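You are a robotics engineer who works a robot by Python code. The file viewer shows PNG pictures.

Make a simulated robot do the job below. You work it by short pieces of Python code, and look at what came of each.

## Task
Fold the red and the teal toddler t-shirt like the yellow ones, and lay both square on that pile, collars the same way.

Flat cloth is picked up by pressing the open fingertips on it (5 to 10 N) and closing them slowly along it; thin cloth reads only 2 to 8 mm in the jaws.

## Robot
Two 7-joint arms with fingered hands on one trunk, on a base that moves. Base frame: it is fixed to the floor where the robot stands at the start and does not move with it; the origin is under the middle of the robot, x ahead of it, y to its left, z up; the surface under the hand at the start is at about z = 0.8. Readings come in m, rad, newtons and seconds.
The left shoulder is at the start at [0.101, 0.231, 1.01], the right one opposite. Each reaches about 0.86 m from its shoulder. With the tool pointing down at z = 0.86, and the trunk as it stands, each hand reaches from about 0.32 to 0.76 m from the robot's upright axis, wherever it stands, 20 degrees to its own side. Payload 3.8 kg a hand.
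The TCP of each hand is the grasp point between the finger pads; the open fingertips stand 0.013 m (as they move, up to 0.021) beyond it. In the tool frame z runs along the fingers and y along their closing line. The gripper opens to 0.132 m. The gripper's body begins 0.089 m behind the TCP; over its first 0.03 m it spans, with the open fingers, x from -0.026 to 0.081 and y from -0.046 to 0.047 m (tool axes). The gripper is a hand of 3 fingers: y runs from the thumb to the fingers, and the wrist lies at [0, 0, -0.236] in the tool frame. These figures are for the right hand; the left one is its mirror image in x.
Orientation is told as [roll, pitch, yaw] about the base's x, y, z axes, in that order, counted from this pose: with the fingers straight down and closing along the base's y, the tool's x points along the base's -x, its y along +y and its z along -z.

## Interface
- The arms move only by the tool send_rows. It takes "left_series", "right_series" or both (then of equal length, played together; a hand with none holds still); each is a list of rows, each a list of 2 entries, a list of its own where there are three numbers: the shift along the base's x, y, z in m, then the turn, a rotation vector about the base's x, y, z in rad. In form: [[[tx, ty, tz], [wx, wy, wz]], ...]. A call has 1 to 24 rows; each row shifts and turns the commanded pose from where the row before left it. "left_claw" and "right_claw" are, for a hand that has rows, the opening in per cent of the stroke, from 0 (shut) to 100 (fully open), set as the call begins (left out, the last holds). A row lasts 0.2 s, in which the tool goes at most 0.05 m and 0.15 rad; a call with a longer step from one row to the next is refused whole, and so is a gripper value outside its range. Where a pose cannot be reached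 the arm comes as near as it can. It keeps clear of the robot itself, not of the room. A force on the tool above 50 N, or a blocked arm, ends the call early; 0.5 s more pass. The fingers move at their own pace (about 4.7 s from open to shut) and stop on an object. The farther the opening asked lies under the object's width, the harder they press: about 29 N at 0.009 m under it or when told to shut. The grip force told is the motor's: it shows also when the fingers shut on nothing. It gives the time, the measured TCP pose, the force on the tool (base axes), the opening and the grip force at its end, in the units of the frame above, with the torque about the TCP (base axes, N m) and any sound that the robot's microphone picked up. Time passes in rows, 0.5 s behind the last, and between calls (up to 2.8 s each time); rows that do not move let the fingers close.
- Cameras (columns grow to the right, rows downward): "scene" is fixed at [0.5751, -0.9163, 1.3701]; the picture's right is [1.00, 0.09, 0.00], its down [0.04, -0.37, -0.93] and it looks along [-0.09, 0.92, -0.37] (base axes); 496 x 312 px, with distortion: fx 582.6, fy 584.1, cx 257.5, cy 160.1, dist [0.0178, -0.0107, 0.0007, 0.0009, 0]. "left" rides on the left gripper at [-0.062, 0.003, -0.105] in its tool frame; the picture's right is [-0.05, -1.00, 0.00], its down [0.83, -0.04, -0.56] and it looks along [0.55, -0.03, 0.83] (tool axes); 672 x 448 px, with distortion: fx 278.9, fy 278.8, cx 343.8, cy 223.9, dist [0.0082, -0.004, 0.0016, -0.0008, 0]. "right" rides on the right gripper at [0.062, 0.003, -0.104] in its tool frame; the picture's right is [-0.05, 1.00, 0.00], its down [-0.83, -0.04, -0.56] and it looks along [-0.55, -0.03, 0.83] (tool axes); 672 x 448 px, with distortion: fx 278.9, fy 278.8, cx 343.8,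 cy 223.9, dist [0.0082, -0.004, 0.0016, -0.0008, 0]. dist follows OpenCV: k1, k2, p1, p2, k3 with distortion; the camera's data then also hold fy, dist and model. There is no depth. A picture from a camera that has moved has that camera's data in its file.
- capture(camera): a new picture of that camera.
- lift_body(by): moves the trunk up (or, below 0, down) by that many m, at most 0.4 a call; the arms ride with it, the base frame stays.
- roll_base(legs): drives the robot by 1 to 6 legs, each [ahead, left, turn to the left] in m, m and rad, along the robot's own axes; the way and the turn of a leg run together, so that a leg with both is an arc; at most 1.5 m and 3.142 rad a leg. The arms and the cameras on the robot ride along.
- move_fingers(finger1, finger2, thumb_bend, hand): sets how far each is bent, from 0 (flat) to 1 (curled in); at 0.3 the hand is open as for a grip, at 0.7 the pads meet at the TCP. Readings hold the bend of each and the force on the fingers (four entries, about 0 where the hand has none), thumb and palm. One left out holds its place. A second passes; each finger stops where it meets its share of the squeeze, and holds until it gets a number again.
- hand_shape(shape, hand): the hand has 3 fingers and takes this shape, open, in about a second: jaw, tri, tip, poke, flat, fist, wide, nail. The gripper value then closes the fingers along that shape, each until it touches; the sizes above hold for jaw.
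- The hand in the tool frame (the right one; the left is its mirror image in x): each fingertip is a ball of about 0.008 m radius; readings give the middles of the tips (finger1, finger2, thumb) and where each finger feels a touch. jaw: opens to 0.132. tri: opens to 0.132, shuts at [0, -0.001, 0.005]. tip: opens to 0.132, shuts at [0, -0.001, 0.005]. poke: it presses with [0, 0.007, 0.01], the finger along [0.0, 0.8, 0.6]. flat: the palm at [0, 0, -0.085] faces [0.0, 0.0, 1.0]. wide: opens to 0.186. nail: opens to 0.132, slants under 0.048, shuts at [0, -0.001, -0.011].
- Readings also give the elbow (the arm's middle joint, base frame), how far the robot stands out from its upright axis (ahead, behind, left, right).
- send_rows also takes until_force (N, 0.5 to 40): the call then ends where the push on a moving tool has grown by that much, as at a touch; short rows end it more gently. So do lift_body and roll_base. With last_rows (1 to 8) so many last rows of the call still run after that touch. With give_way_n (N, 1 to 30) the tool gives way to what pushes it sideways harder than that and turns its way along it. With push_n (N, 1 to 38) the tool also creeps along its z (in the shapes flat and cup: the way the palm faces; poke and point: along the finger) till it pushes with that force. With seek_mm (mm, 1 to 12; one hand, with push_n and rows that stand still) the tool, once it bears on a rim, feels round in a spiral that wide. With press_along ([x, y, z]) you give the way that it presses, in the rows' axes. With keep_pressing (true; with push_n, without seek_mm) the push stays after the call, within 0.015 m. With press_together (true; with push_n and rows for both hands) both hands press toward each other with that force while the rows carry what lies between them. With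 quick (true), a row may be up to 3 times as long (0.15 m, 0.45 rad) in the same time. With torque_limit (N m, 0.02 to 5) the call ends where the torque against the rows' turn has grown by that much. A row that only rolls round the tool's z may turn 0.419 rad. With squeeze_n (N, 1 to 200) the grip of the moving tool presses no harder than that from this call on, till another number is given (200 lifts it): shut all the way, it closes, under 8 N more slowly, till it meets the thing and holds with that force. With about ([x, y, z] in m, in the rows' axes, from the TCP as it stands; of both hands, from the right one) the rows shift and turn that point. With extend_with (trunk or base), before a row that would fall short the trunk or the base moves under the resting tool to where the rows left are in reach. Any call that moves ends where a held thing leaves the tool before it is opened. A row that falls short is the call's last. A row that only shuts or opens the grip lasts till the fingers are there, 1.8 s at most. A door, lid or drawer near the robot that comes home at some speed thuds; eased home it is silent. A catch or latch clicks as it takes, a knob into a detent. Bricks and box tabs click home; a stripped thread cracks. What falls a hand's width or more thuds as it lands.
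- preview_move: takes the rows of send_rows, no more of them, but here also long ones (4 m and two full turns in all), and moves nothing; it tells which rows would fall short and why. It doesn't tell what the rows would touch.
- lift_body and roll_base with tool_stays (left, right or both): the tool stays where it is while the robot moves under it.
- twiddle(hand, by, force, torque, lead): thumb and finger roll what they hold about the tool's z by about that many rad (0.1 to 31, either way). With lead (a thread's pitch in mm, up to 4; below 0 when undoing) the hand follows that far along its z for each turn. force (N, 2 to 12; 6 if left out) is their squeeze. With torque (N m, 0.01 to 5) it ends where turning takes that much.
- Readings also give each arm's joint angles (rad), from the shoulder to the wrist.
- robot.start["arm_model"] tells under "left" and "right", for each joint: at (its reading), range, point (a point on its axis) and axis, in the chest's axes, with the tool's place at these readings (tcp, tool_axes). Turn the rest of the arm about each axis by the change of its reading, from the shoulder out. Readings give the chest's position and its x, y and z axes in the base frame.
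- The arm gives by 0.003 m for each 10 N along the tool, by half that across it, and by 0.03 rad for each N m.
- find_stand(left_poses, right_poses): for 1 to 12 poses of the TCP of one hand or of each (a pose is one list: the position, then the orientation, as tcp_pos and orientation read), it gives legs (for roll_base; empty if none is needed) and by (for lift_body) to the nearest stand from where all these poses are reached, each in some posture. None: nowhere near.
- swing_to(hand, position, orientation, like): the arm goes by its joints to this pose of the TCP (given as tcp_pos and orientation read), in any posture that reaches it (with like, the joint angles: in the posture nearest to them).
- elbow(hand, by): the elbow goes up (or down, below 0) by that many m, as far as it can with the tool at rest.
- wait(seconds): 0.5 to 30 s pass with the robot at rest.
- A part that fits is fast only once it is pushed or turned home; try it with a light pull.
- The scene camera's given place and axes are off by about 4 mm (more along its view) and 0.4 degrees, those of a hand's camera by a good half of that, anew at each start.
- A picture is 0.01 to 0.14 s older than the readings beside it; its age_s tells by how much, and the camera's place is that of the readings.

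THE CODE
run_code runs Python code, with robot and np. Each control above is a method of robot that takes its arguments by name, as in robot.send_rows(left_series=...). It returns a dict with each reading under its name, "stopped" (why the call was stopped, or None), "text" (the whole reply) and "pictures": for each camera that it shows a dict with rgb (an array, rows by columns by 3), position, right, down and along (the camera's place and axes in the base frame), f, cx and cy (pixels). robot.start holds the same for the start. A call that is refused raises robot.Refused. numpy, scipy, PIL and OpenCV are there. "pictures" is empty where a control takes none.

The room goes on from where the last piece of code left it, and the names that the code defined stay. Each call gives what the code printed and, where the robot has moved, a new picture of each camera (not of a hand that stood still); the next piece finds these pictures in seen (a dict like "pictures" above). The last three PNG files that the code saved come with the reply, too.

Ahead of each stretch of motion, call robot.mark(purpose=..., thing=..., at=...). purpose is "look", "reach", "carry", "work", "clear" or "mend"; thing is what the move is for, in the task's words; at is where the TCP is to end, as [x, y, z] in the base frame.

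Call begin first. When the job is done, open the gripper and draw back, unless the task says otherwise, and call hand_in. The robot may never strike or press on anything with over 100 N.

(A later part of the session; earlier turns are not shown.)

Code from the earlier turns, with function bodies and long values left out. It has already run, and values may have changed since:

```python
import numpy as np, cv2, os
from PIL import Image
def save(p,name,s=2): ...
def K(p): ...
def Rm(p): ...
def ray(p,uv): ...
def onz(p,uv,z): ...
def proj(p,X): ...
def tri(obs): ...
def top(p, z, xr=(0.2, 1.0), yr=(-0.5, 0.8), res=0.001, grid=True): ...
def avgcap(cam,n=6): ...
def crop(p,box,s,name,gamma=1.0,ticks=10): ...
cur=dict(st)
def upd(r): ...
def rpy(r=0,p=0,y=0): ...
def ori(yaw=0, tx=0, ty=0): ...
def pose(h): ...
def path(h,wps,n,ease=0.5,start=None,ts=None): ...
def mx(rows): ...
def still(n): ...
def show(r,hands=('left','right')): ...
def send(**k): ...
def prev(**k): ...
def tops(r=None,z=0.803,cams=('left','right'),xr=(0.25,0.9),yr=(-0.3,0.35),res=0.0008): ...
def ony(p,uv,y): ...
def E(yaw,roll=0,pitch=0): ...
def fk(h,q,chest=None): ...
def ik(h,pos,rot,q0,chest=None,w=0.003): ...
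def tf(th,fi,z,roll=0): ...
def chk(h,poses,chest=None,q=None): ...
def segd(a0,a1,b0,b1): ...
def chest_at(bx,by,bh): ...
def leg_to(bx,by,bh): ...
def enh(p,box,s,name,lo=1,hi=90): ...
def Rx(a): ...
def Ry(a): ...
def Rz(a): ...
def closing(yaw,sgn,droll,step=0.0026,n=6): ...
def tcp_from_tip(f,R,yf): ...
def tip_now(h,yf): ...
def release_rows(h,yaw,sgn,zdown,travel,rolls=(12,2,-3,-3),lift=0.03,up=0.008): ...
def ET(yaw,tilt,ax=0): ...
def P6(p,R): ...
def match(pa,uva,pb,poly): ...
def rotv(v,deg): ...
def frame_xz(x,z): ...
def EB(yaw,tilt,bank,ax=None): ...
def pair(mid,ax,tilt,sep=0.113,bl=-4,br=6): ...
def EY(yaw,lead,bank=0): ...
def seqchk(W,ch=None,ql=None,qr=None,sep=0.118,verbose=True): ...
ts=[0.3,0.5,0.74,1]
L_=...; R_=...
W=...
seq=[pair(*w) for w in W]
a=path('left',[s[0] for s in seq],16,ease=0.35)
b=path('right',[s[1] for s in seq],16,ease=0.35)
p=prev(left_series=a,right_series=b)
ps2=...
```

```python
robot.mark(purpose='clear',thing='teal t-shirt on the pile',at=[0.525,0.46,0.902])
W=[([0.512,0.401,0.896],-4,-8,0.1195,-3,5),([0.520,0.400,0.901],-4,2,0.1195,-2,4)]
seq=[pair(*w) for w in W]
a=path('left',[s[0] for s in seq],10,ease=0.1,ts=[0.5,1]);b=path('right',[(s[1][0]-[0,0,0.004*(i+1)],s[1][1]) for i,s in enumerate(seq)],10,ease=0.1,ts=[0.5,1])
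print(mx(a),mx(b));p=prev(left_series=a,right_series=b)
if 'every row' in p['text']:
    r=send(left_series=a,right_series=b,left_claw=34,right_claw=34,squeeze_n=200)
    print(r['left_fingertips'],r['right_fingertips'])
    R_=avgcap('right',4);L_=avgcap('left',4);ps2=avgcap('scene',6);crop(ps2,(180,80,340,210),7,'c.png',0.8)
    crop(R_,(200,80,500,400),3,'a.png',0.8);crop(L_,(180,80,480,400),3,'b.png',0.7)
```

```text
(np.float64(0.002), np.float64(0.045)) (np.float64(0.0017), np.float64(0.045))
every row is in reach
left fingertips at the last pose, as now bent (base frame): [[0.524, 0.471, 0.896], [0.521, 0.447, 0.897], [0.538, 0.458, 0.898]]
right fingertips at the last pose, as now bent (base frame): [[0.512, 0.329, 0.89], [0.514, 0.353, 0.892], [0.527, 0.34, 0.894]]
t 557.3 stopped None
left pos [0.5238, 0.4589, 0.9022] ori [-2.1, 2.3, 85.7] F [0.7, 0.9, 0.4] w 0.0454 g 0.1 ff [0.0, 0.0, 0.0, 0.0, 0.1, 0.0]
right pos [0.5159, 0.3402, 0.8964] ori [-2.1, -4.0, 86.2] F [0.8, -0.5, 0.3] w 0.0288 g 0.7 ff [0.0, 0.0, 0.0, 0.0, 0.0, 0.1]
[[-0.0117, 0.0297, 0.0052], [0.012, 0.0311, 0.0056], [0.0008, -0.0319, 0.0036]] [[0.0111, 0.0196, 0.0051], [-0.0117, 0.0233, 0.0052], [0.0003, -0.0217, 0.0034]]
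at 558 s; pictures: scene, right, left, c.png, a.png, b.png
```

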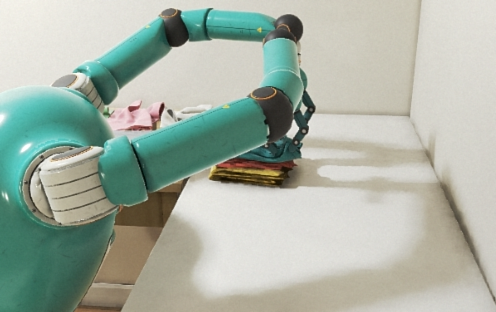

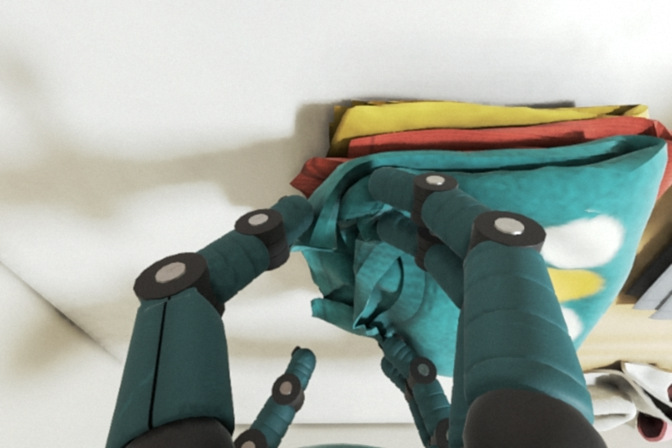

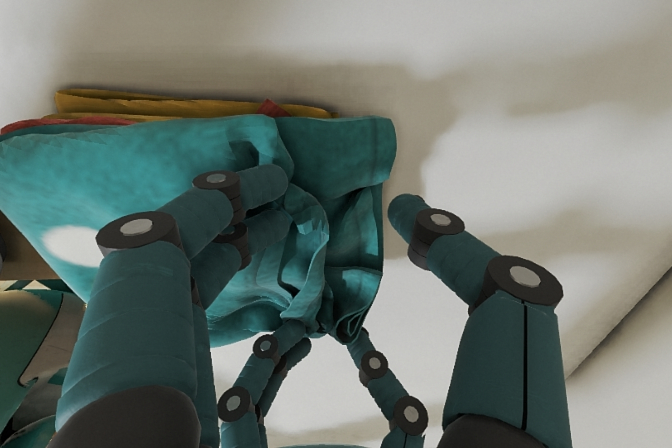

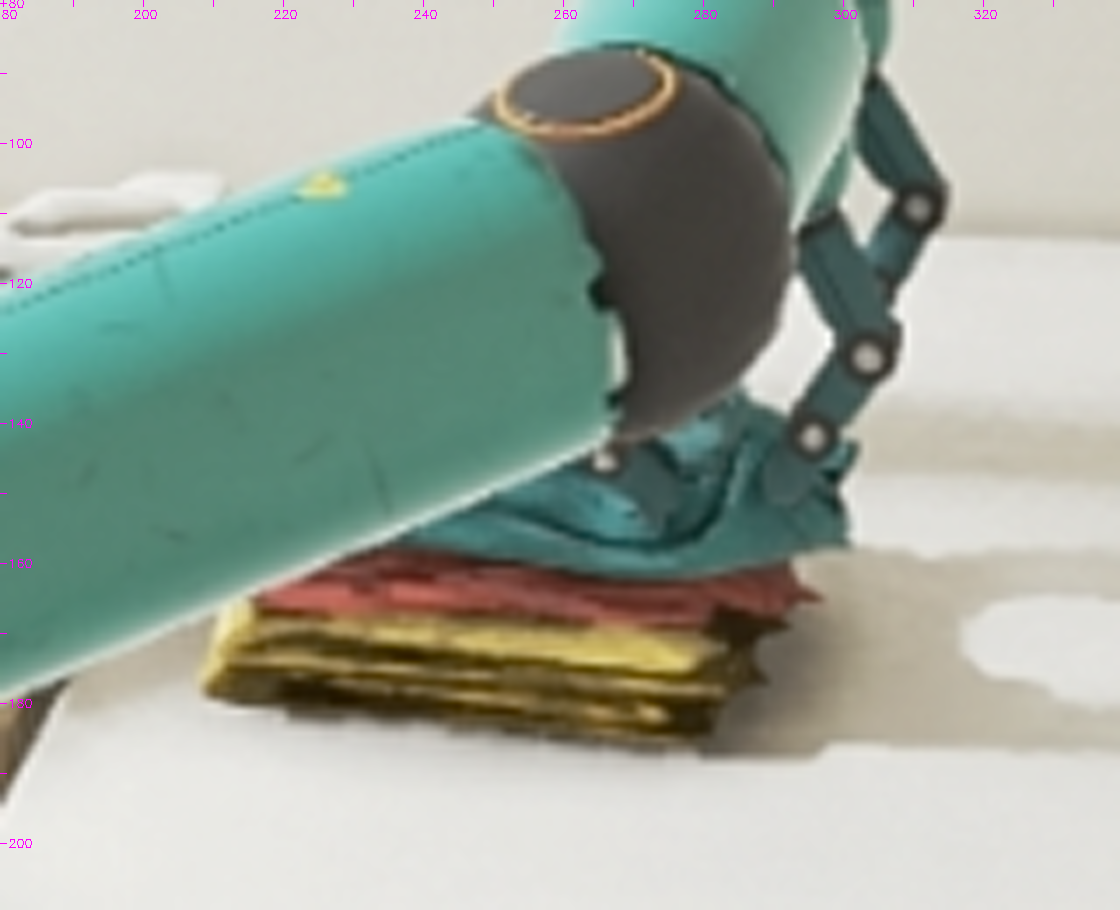

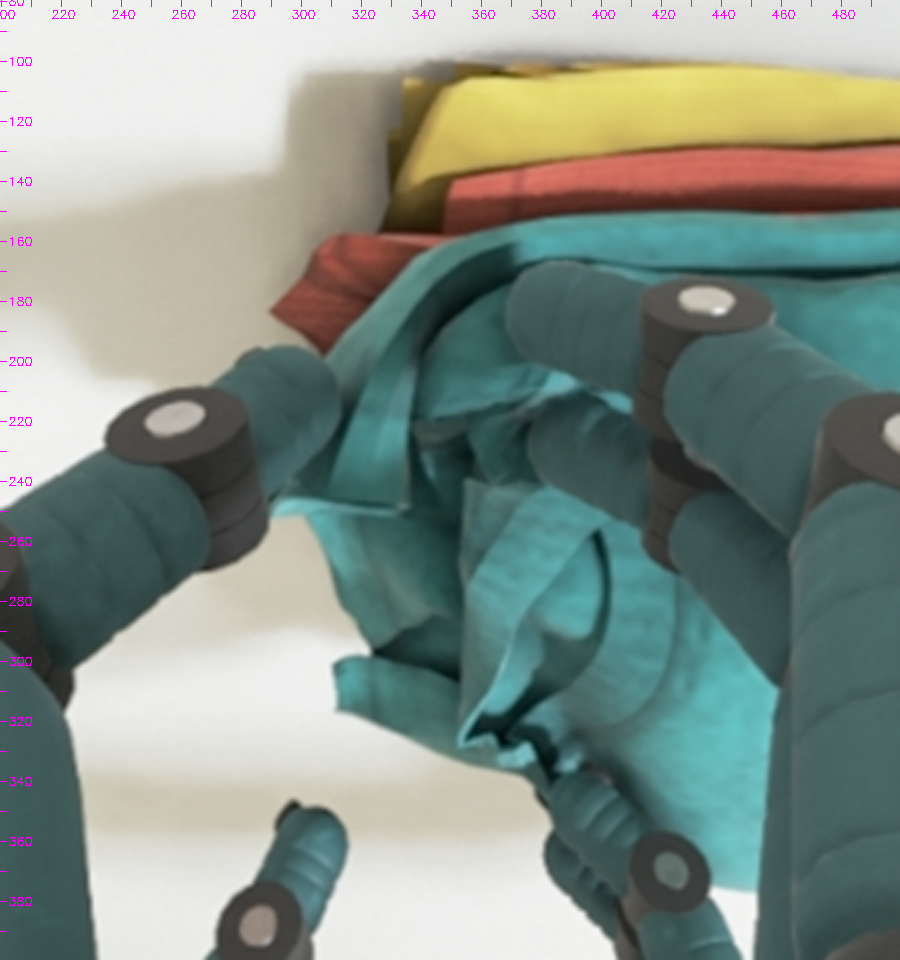

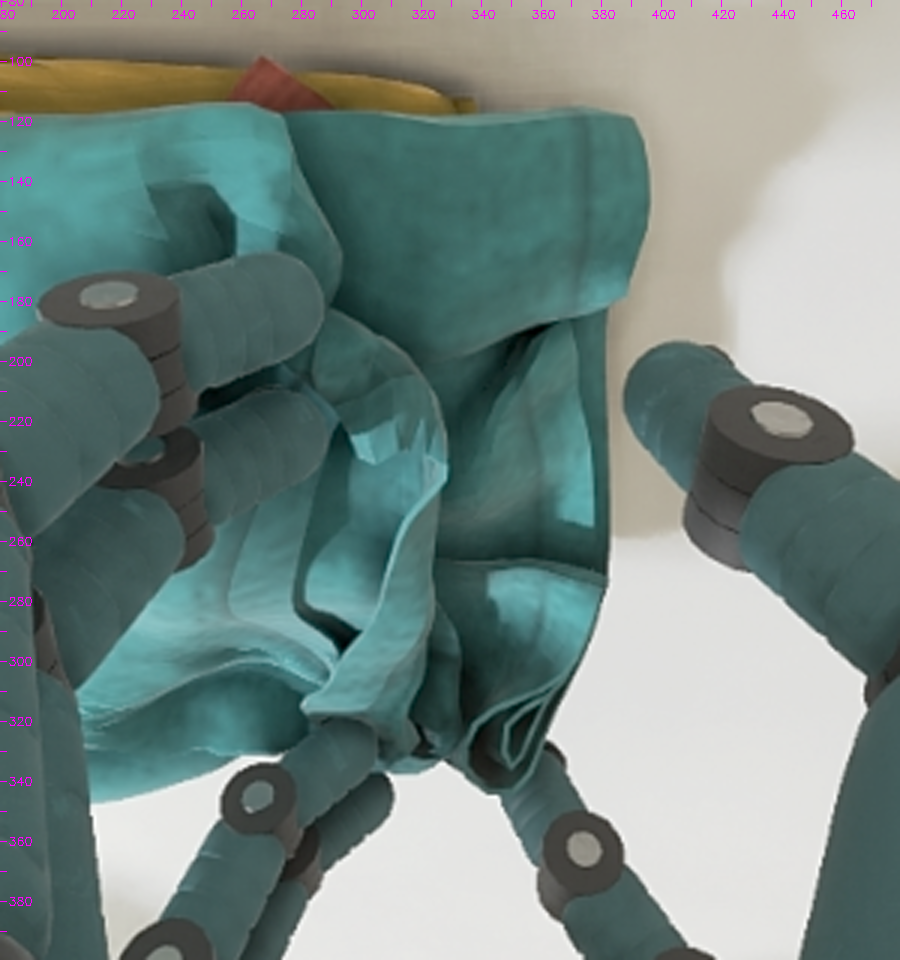

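```python
robot.mark(purpose='work',thing='teal t-shirt, stroke the collar flat',at=[0.57,0.456,0.893])
Rl=EB(86,4,-2);Rr_=EB(86,4,4)
lw=[(tcp_from_tip(f,Rl,0.031),Rl) for f in ([0.521,0.4585,0.8935],[0.540,0.457,0.885],[0.541,0.457,0.93])]
rw=[(tcp_from_tip(f,Rr_,0.031),Rr_) for f in ([0.517,0.342,0.8875],[0.535,0.341,0.8775],[0.536,0.341,0.93])]
chk('left',lw);chk('right',rw)
ts=[0.38,0.7,1]
a=path('left',lw,15,ease=0.15,ts=ts);b=path('right',rw,15,ease=0.15,ts=ts)
print(mx(a),mx(b));p=prev(left_series=a,right_series=b)
if 'every row' in p['text']:
    r=send(left_series=a,right_series=b)
    R_=avgcap('right',4);L_=avgcap('left',4);ps2=avgcap('scene',6);crop(ps2,(180,80,340,210),7,'c.png',0.8)
    crop(R_,(260,60,672,400),2.6,'a.png',0.8);crop(L_,(0,60,412,400),2.6,'b.png',0.7)
```

```text
left [0.552 0.457 0.901] q [ 2.48  1.08 -1.73  1.3  -1.14  1.49  0.23] err 0.0000 sw 0.530 elbow [0.24 0.53 1.13]
left [0.571 0.455 0.892] q [ 2.45  1.02 -1.73  1.2  -1.14  1.49  0.19] err 0.0000 sw 0.545 elbow [0.26 0.52 1.12]
left [0.572 0.455 0.937] q [ 2.52  1.   -1.71  1.12 -1.12  1.58  0.16] err 0.0000 sw 0.558 elbow [0.26 0.5  1.14]
right [0.547 0.339 0.895] q [ 2.34  0.44 -1.22  1.08  1.62 -1.7  -1.51] err 0.0000 sw 0.562 elbow [0.5  0.03 1.07]
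right [0.565 0.338 0.885] q [ 2.32  0.44 -1.24  1.03  1.6  -1.68 -1.57] err 0.0000 sw 0.569 elbow [0.5  0.03 1.06]
right [0.566 0.338 0.937] q [ 2.41  0.42 -1.21  0.92  1.64 -1.76 -1.63] err 0.0000 sw 0.582 elbow [0.49 0.04 1.09]
(np.float64(0.0133), np.float64(0.006)) (np.float64(0.0156), np.float64(0.006))
every row is in reach
left fingertips at the last pose, as now bent (base frame): [[0.543, 0.469, 0.929], [0.54, 0.445, 0.93], [0.604, 0.453, 0.935]]
right fingertips at the last pose, as now bent (base frame): [[0.546, 0.328, 0.93], [0.544, 0.352, 0.931], [0.589, 0.337, 0.935]]
t 561.2 stopped None
left pos [0.5714, 0.4555, 0.9371] ori [-3.8, 1.8, 86.1] F [0.4, 0.6, 0.4] w 0.0454 g 0.0 ff [0.1, 0.1, 0.0, 0.0, 0.1, 0.0]
right pos [0.5667, 0.3385, 0.9363] ori [-4.1, -3.8, 85.9] F [0.1, -0.3, -0.2] w 0.0443 g 0.0 ff [0.0, 0.1, 0.0, 0.0, 0.1, 0.0]
at 561 s; pictures: scene, right, left, c.png, a.png, b.png
```

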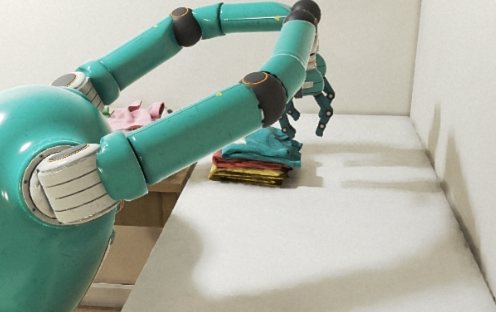

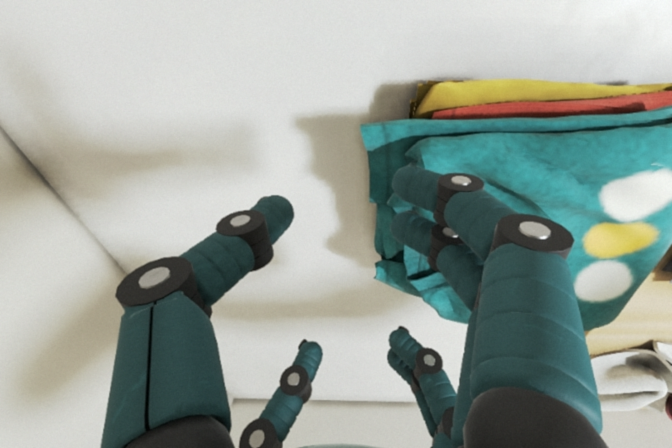

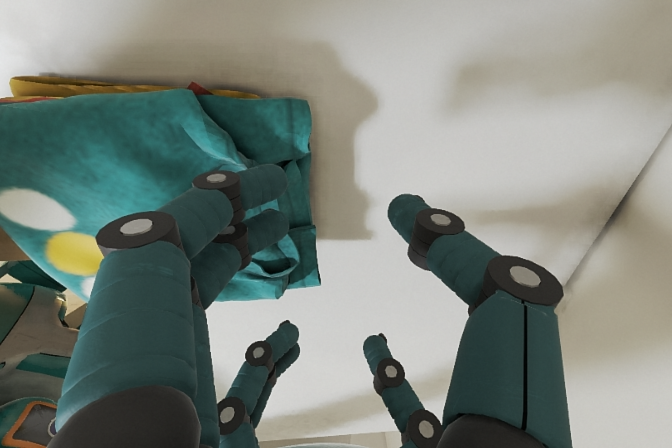

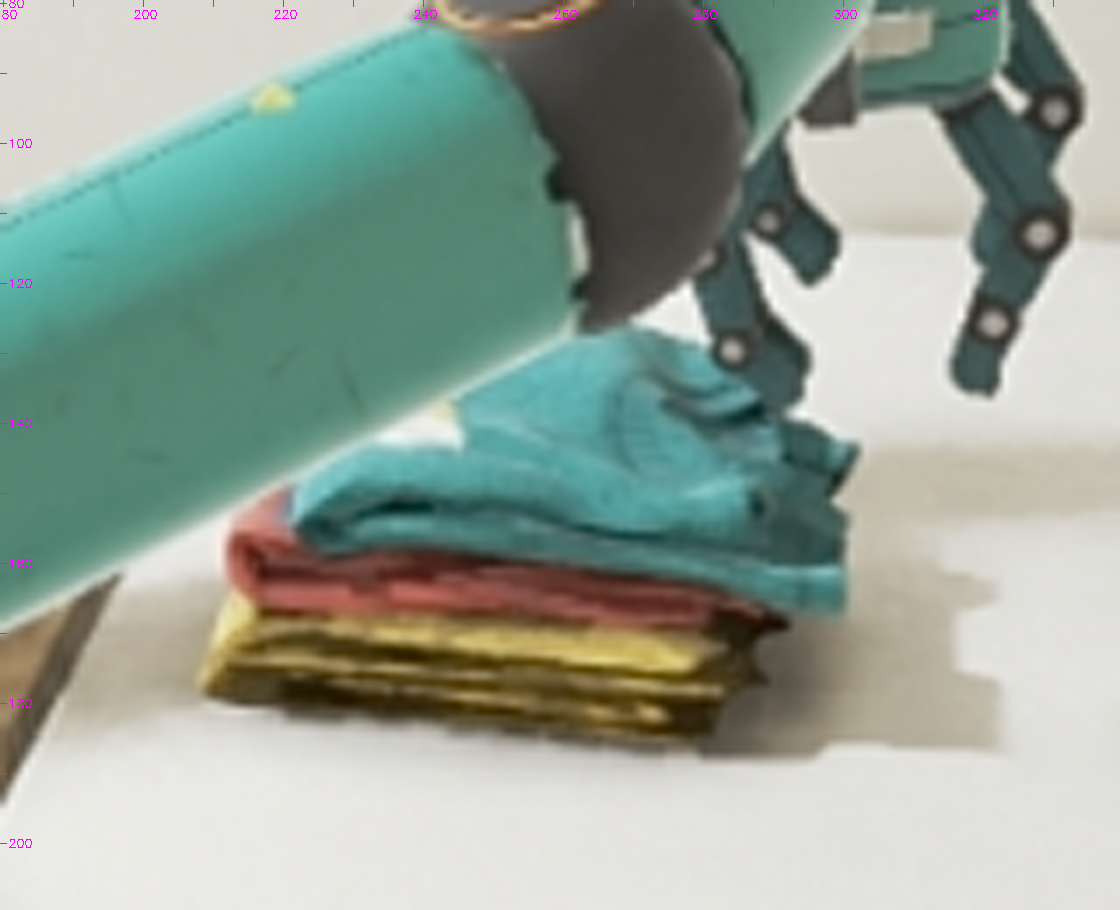

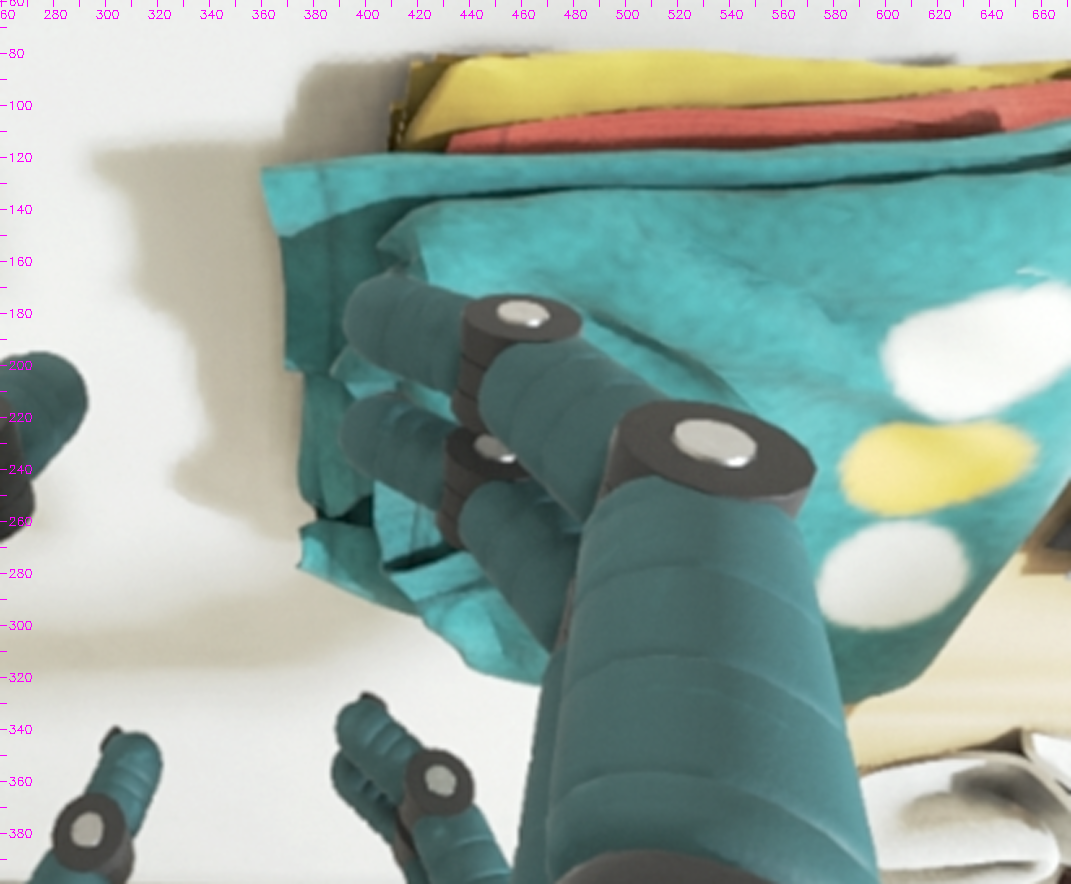

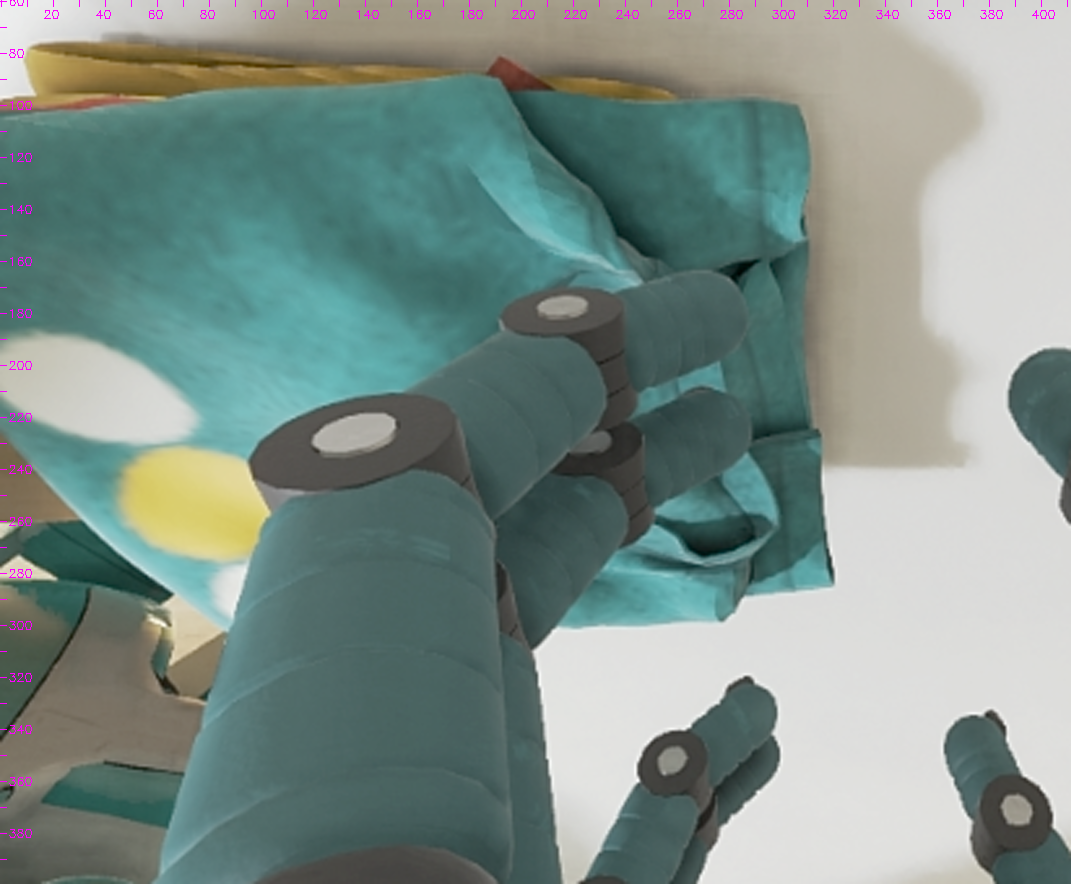

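```python
def T(*o):
    X,e=tri(list(o)); return X.round(3),[np.abs(v).max() for v in e]
print('hem near',T((R_,(360,125)),(ps2,(300.5,166))),T((R_,(360,125)),(L_,(320,284))))
print('hem far',T((L_,(306,100)),(ps2,(302,143))),T((R_,(375,278)),(L_,(306,100))))
print('near shoulder',T((R_,(404,155)),(L_,(287,283))))
print('near neck',T((R_,(387,203)),(L_,(299,260))))
print('far shoulder',T((L_,(190,89)),(ps2,(270,126.5))),T((L_,(190,89)),(R_,(470,322))))
print('far neck',T((R_,(407,278)),(ps2,(288,136))))
print('white dots',T((L_,(37,209)),(R_,(604,281))),T((L_,(74,253)),(R_,(619,239))))
print('fold near',ony(ps2,(221.5,153),0.338).round(3),'red',ony(ps2,(212,158),0.342).round(3))
Image.fromarray(top(R_,0.885,(0.3,0.62),(0.27,0.54),0.0004)).save('a.png');Image.fromarray(top(L_,0.89,(0.3,0.62),(0.27,0.54),0.0004)).save('b.png')
```

```text
hem near (array([0.559, 0.329, 0.856]), [np.float64(2.8), np.float64(0.8)]) (array([0.557, 0.328, 0.863]), [np.float64(4.5), np.float64(3.0)])
hem far (array([0.556, 0.483, 0.856]), [np.float64(0.5), np.float64(0.1)]) (array([0.558, 0.482, 0.851]), [np.float64(2.3), np.float64(3.5)])
near shoulder (array([0.531, 0.345, 0.875]), [np.float64(5.3), np.float64(3.8)])
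near neck (array([0.544, 0.375, 0.88 ]), [np.float64(3.4), np.float64(2.9)])
far shoulder (array([0.487, 0.496, 0.887]), [np.float64(34.5), np.float64(5.3)]) (array([0.491, 0.495, 0.888]), [np.float64(25.8), np.float64(14.1)])
far neck (array([0.528, 0.443, 0.887]), [np.float64(7.4), np.float64(2.2)])
white dots (array([0.403, 0.439, 0.897]), [np.float64(3.7), np.float64(2.7)]) (array([0.404, 0.405, 0.894]), [np.float64(0.5), np.float64(0.6)])
fold near [0.372 0.338 0.878] red [0.348 0.342 0.863]
at 561 s; pictures: a.png, b.png
```

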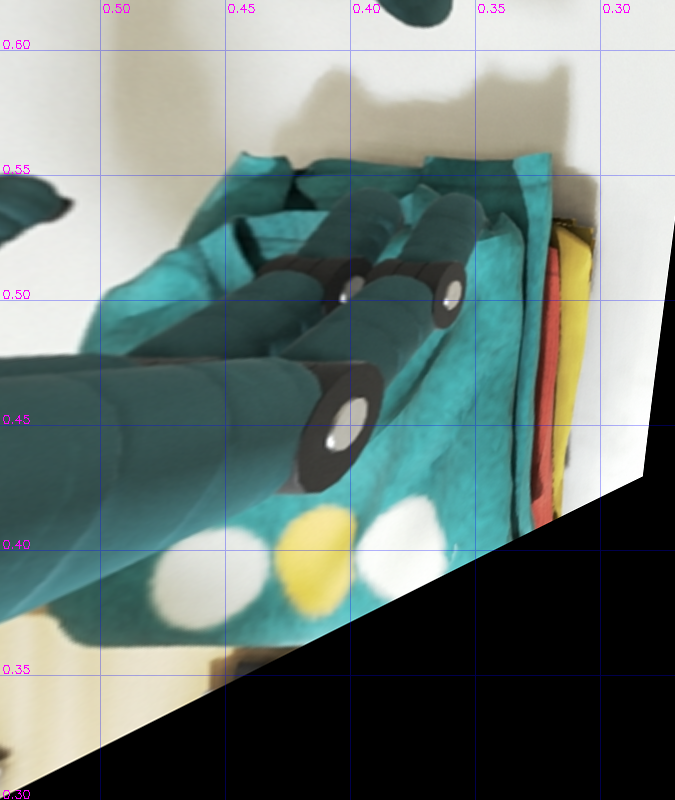

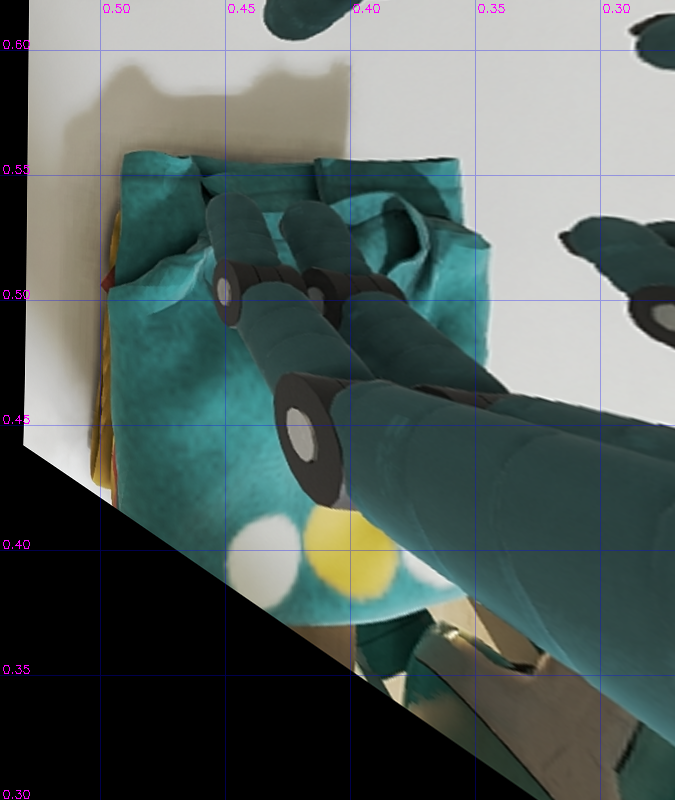

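```python
B_=(-0.055,0.0,0.2);ch=chest_at(*B_)
chk('left',[([0.43,0.39,0.975],E(86,-22)),([0.345,0.412,0.935],E(86,-42)),([0.372,0.411,0.895],E(86,-42)),([0.33,0.413,0.89],E(86,-42)),([0.44,0.405,0.9],E(-4,0)),([0.53,0.40,0.885],E(-4,0))],ch)
chk('right',[([0.42,0.15,0.95],E(80,0))],ch)
robot.mark(purpose='mend',thing='teal t-shirt, draw it into line with the pile',at=[0.345,0.412,0.935])
leg=leg_to(*B_);print(leg)
r=upd(robot.roll_base(legs=[leg]));show(r);print(r['robot x, y, heading'])
lw=[([0.45,0.375,0.98],E(82,-18))]
rw=[([0.43,0.15,0.955],E(80,0))]
a=path('left',lw,10,ease=0.4);b=path('right',rw,10,ease=0.4)
p=prev(left_series=a,right_series=b)
if 'every row' in p['text']:
    r=send(left_series=a,right_series=b,left_claw=40,right_claw=80)
    R_=avgcap('right',4);L_=avgcap('left',4);ps2=avgcap('scene',6);crop(ps2,(180,80,340,210),7,'c.png',0.8)
    Image.fromarray(top(L_,0.885,(0.3,0.62),(0.27,0.54),0.00035)).save('b.png')
    crop(R_,(200,200,560,420),3,'a.png',0.8)
```

```text
left [0.43  0.39  0.975] q [ 2.63  1.61 -1.65  1.86 -1.33  1.41  0.52] err 0.0001 sw 0.419 elbow [0.09 0.54 1.13]
left [0.345 0.412 0.935] q [ 2.61  2.16 -1.7   2.41 -1.6   1.09  0.59] err 0.0001 sw 0.277 elbow [-0.07  0.56  1.06]
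left [0.372 0.411 0.895] q [ 2.53  2.08 -1.81  2.39 -1.76  0.94  0.67] err 0.0000 sw 0.284 elbow [-0.05  0.57  1.07]
left [0.33  0.413 0.89 ] q [ 2.53  2.23 -1.79  2.5  -1.73  0.97  0.61] err 0.0000 sw 0.254 elbow [-0.09  0.56  1.05]
left [0.44  0.405 0.9  ] q [ 2.43  1.38 -1.65  1.54 -1.23  1.61 -1.19] err 0.0002 sw 0.487 elbow [0.16 0.51 1.11]
left [0.53  0.4   0.885] q [ 2.36  1.08 -1.66  1.06 -1.24  1.61 -1.38] err 0.0001 sw 0.565 elbow [0.24 0.45 1.1 ]
right [0.42 0.15 0.95] q [ 2.39  0.59 -1.15  1.38  1.81 -1.85 -1.39] err 0.0000 sw 0.517 elbow [ 0.39 -0.13  1.1 ]
[-0.110029528117776, -0.008329946846511947, -0.19]
t 562.9 stopped None
left pos [0.5372, 0.3108, 0.9366] ori [-3.8, 1.8, 75.5] F [0.3, 0.6, 0.5] w 0.0454 g 0.1 ff [0.0, 0.0, 0.1, 0.0, 0.1, 0.0]
right pos [0.5109, 0.1967, 0.9366] ori [-3.9, -3.9, 75.2] F [0.1, -0.6, -0.4] w 0.0443 g 0.1 ff [0.0, 0.0, 0.1, 0.0, 0.0, 0.0]
[-0.0595, 0.0026, 0.206]
every row is in reach
left fingertips at the last pose, as now bent (base frame): [[0.425, 0.39, 0.966], [0.421, 0.367, 0.966], [0.481, 0.37, 0.986]]
right fingertips at the last pose, as now bent (base frame): [[0.398, 0.143, 0.95], [0.402, 0.167, 0.95], [0.46, 0.144, 0.951]]
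t 565.2 stopped None
left pos [0.4493, 0.375, 0.9805] ori [-18.3, 0.2, 81.8] F [0.4, 0.7, 0.4] w 0.0526 g 0.2 ff [0.1, 0.0, 0.0, 0.1, 0.0, 0.0]
right pos [0.429, 0.1496, 0.9552] ori [-0.2, -0.1, 79.8] F [0.2, 0.0, -0.5] w 0.1062 g 0.0 ff [0.1, 0.0, 0.0, 0.0, 0.0, 0.0]
at 565 s; pictures: scene, right, left, c.png, b.png, a.png
```

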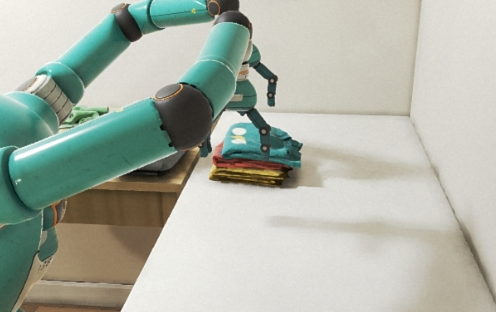

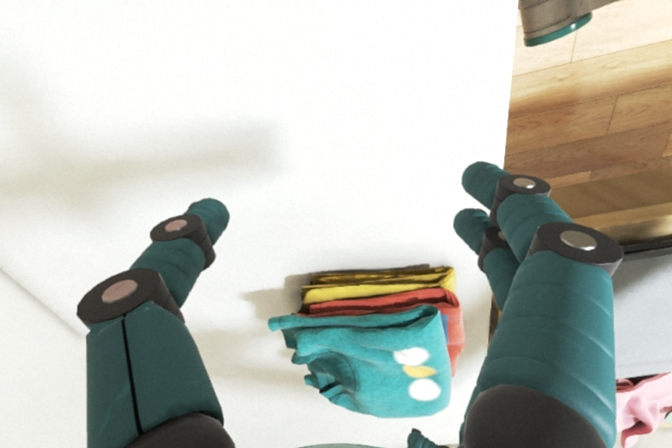

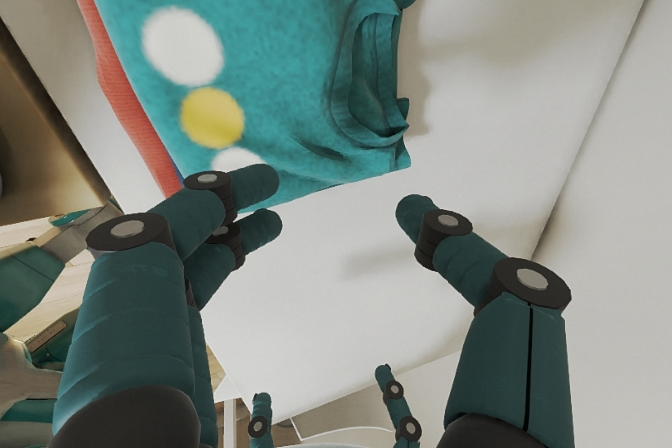

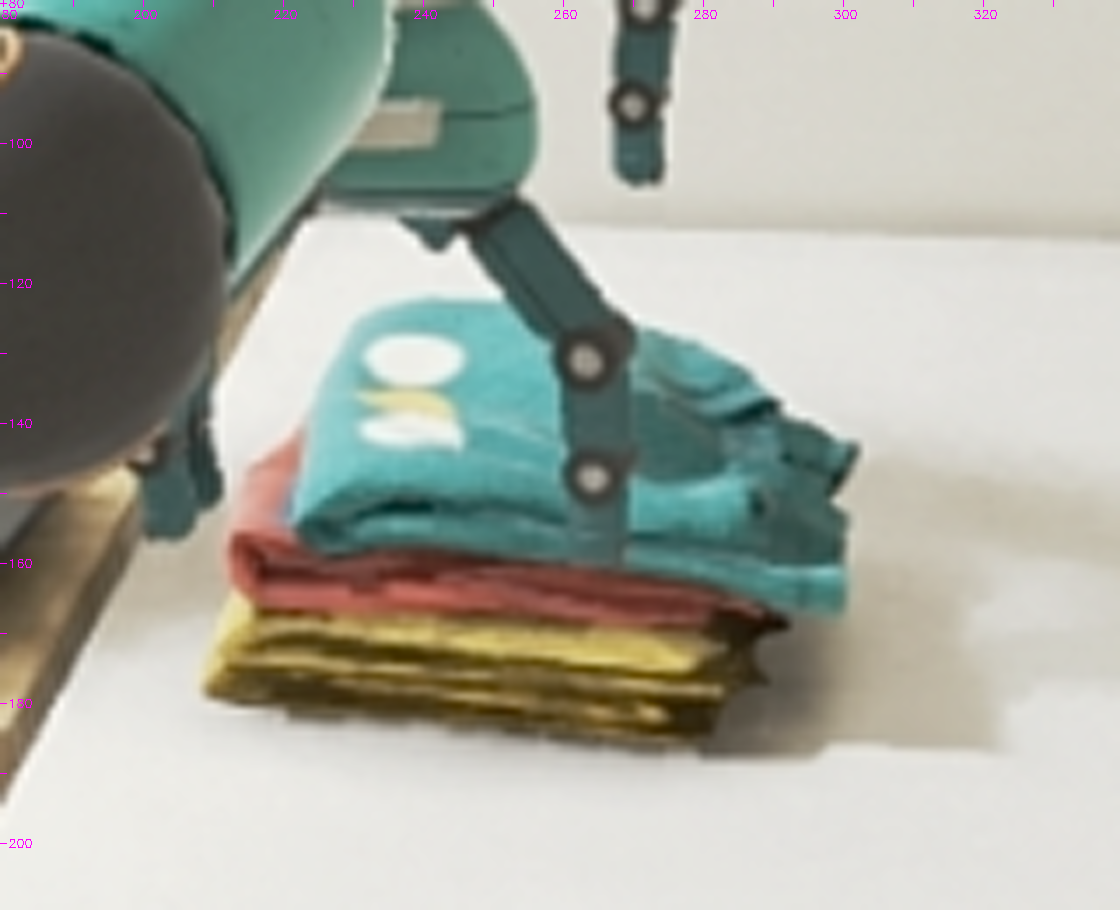

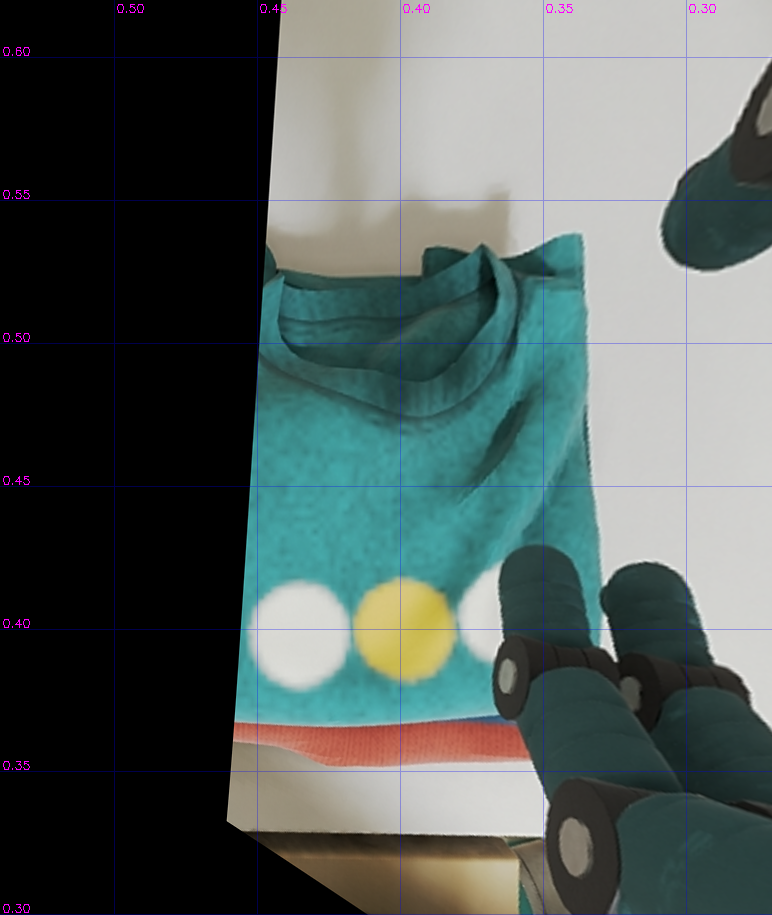

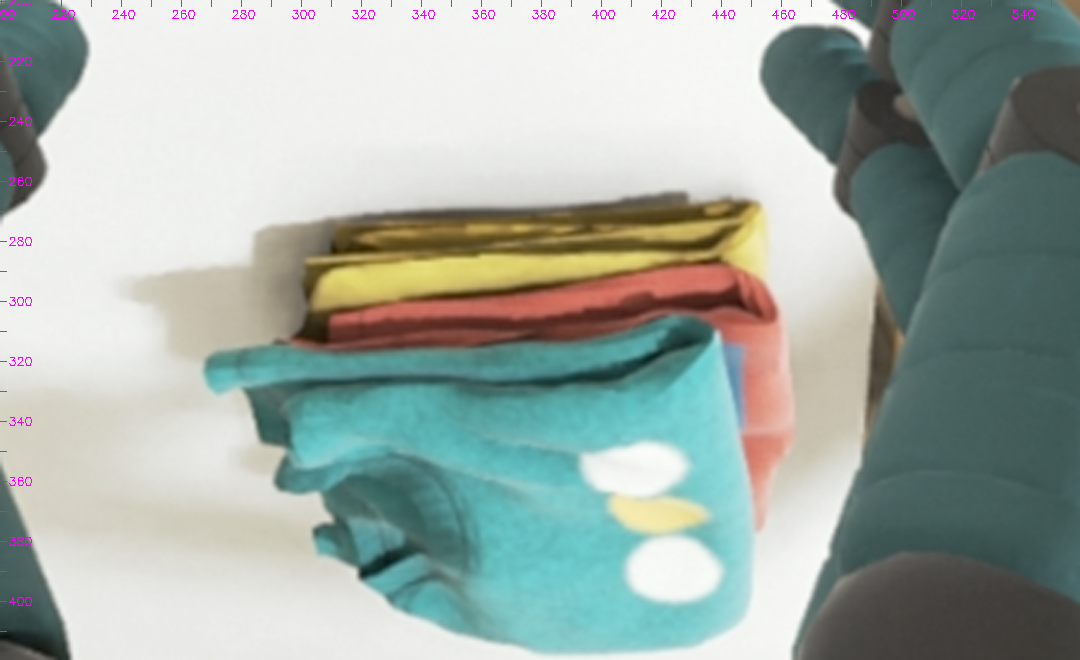

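```python
R_=avgcap('right',10);L_=avgcap('left',6);ps2=avgcap('scene',12)
crop(R_,(400,255,480,425),6,'a.png',0.8,ticks=5);crop(L_,(60,0,260,220),4,'b.png',0.8)
print('teal near apex',T((R_,(438,311)),(ps2,(221.5,153.5))))
print('red near apex',T((R_,(457,301)),(ps2,(212,158))))
for uv in [(112,40),(130,80),(150,120),(172,160)]:
    print('teal sil',uv,[onz(L_,uv,z).round(3).tolist() for z in (0.883,)])
for uv in [(93,40),(98,80),(122,125),(147,165)]:
    print('red sil',uv,[onz(L_,uv,z).round(3).tolist() for z in (0.858,)])
for y in (0.36,0.41,0.46):
    print(y,[proj(R_,[x,y,z])[0].round(0).tolist() for x,z in ((0.367,0.884),(0.367,0.87),(0.345,0.86))])
```

```text
teal near apex (array([0.375, 0.326, 0.881]), [np.float64(1.3), np.float64(0.5)])
red near apex (array([0.351, 0.337, 0.865]), [np.float64(1.8), np.float64(0.8)])
teal sil (112, 40) [[0.367, 0.442, 0.883]]
teal sil (130, 80) [[0.366, 0.424, 0.883]]
teal sil (150, 120) [[0.366, 0.403, 0.883]]
teal sil (172, 160) [[0.368, 0.378, 0.883]]
red sil (93, 40) [[0.35, 0.443, 0.858]]
red sil (98, 80) [[0.343, 0.424, 0.858]]
red sil (122, 125) [[0.342, 0.398, 0.858]]
red sil (147, 165) [[0.344, 0.37, 0.858]]
0.36 [[449.0, 333.0], [445.0, 321.0], [463.0, 310.0]]
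0.41 [[450.0, 359.0], [447.0, 348.0], [463.0, 337.0]]
0.46 [[451.0, 382.0], [448.0, 370.0], [463.0, 360.0]]
at 565 s; pictures: a.png, b.png
```

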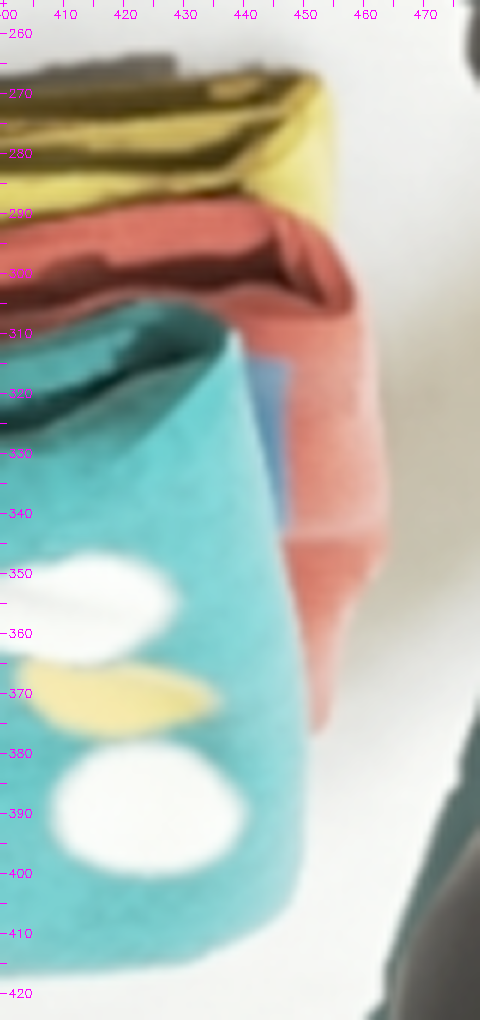

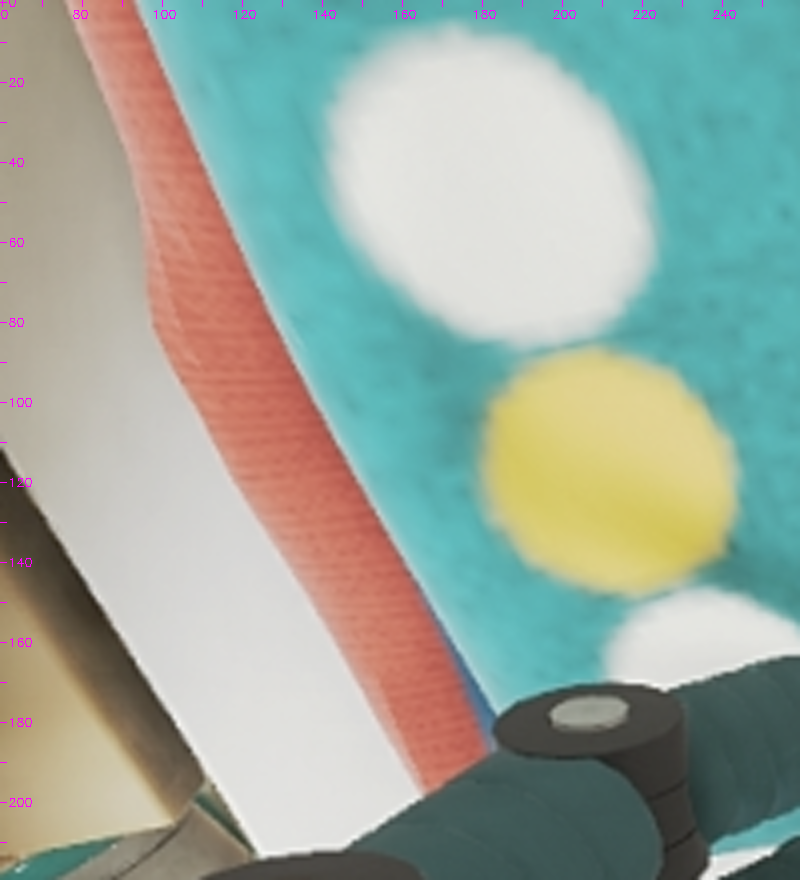

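```python
Rg=E(88,-42)
print(cur['left_fingertips'])
pg=tcp_from_tip([0.351,0.409,0.877],Rg,0.034);print(pg)
lw=[([0.385,0.402,0.955],E(87,-36)),(pg+[-0.006,0,0.022],Rg),(pg,Rg)]
chk('left',lw)
a=path('left',lw,14,ease=0.5);p=prev(left_series=a)
if 'every row' in p['text']:
    robot.mark(purpose='mend',thing='teal t-shirt, its fold',at=pg.round(3).tolist())
    r=send(left_series=a)
    R_=avgcap('right',8);L_=avgcap('left',6);ps2=avgcap('scene',12)
    crop(R_,(390,255,520,430),6,'a.png',0.8,ticks=5);crop(L_,(180,60,480,360),3.3,'b.png',0.8);crop(ps2,(190,100,270,185),12,'c.png',0.8)
```

```text
[[-0.012, 0.034, 0.0053], [0.0119, 0.0338, 0.0057], [0.0004, -0.0348, 0.0039]]
[0.37290792 0.40823496 0.90346616]
left [0.385 0.402 0.955] q [ 2.63  1.92 -1.68  2.22 -1.52  1.19  0.63] err 0.0001 sw 0.328 elbow [-0.    0.56  1.09]
left [0.367 0.408 0.925] q [ 2.58  2.07 -1.74  2.38 -1.69  1.05  0.7 ] err 0.0000 sw 0.285 elbow [-0.05  0.56  1.07]
left [0.373 0.408 0.903] q [ 2.54  2.05 -1.78  2.39 -1.77  0.98  0.73] err 0.0000 sw 0.283 elbow [-0.04  0.57  1.07]
every row is in reach
left fingertips at the last pose, as now bent (base frame): [[0.352, 0.421, 0.877], [0.351, 0.397, 0.876], [0.402, 0.407, 0.923]]
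t 568.4 stopped None
left pos [0.3731, 0.408, 0.9026] ori [-41.6, -0.2, 88.2] F [0.2, 0.5, 0.7] w 0.0526 g 0.1 ff [0.0, 0.1, 0.1, 0.1, 0.0, 0.0]
right pos [0.4295, 0.1497, 0.9552] ori [-0.2, -0.1, 79.8] F [-0.1, -0.2, -0.4] w 0.1062 g 0.2 ff [0.0, 0.0, 0.0, 0.0, 0.0, 0.1]
at 568 s; pictures: scene, left, a.png, b.png, c.png
```

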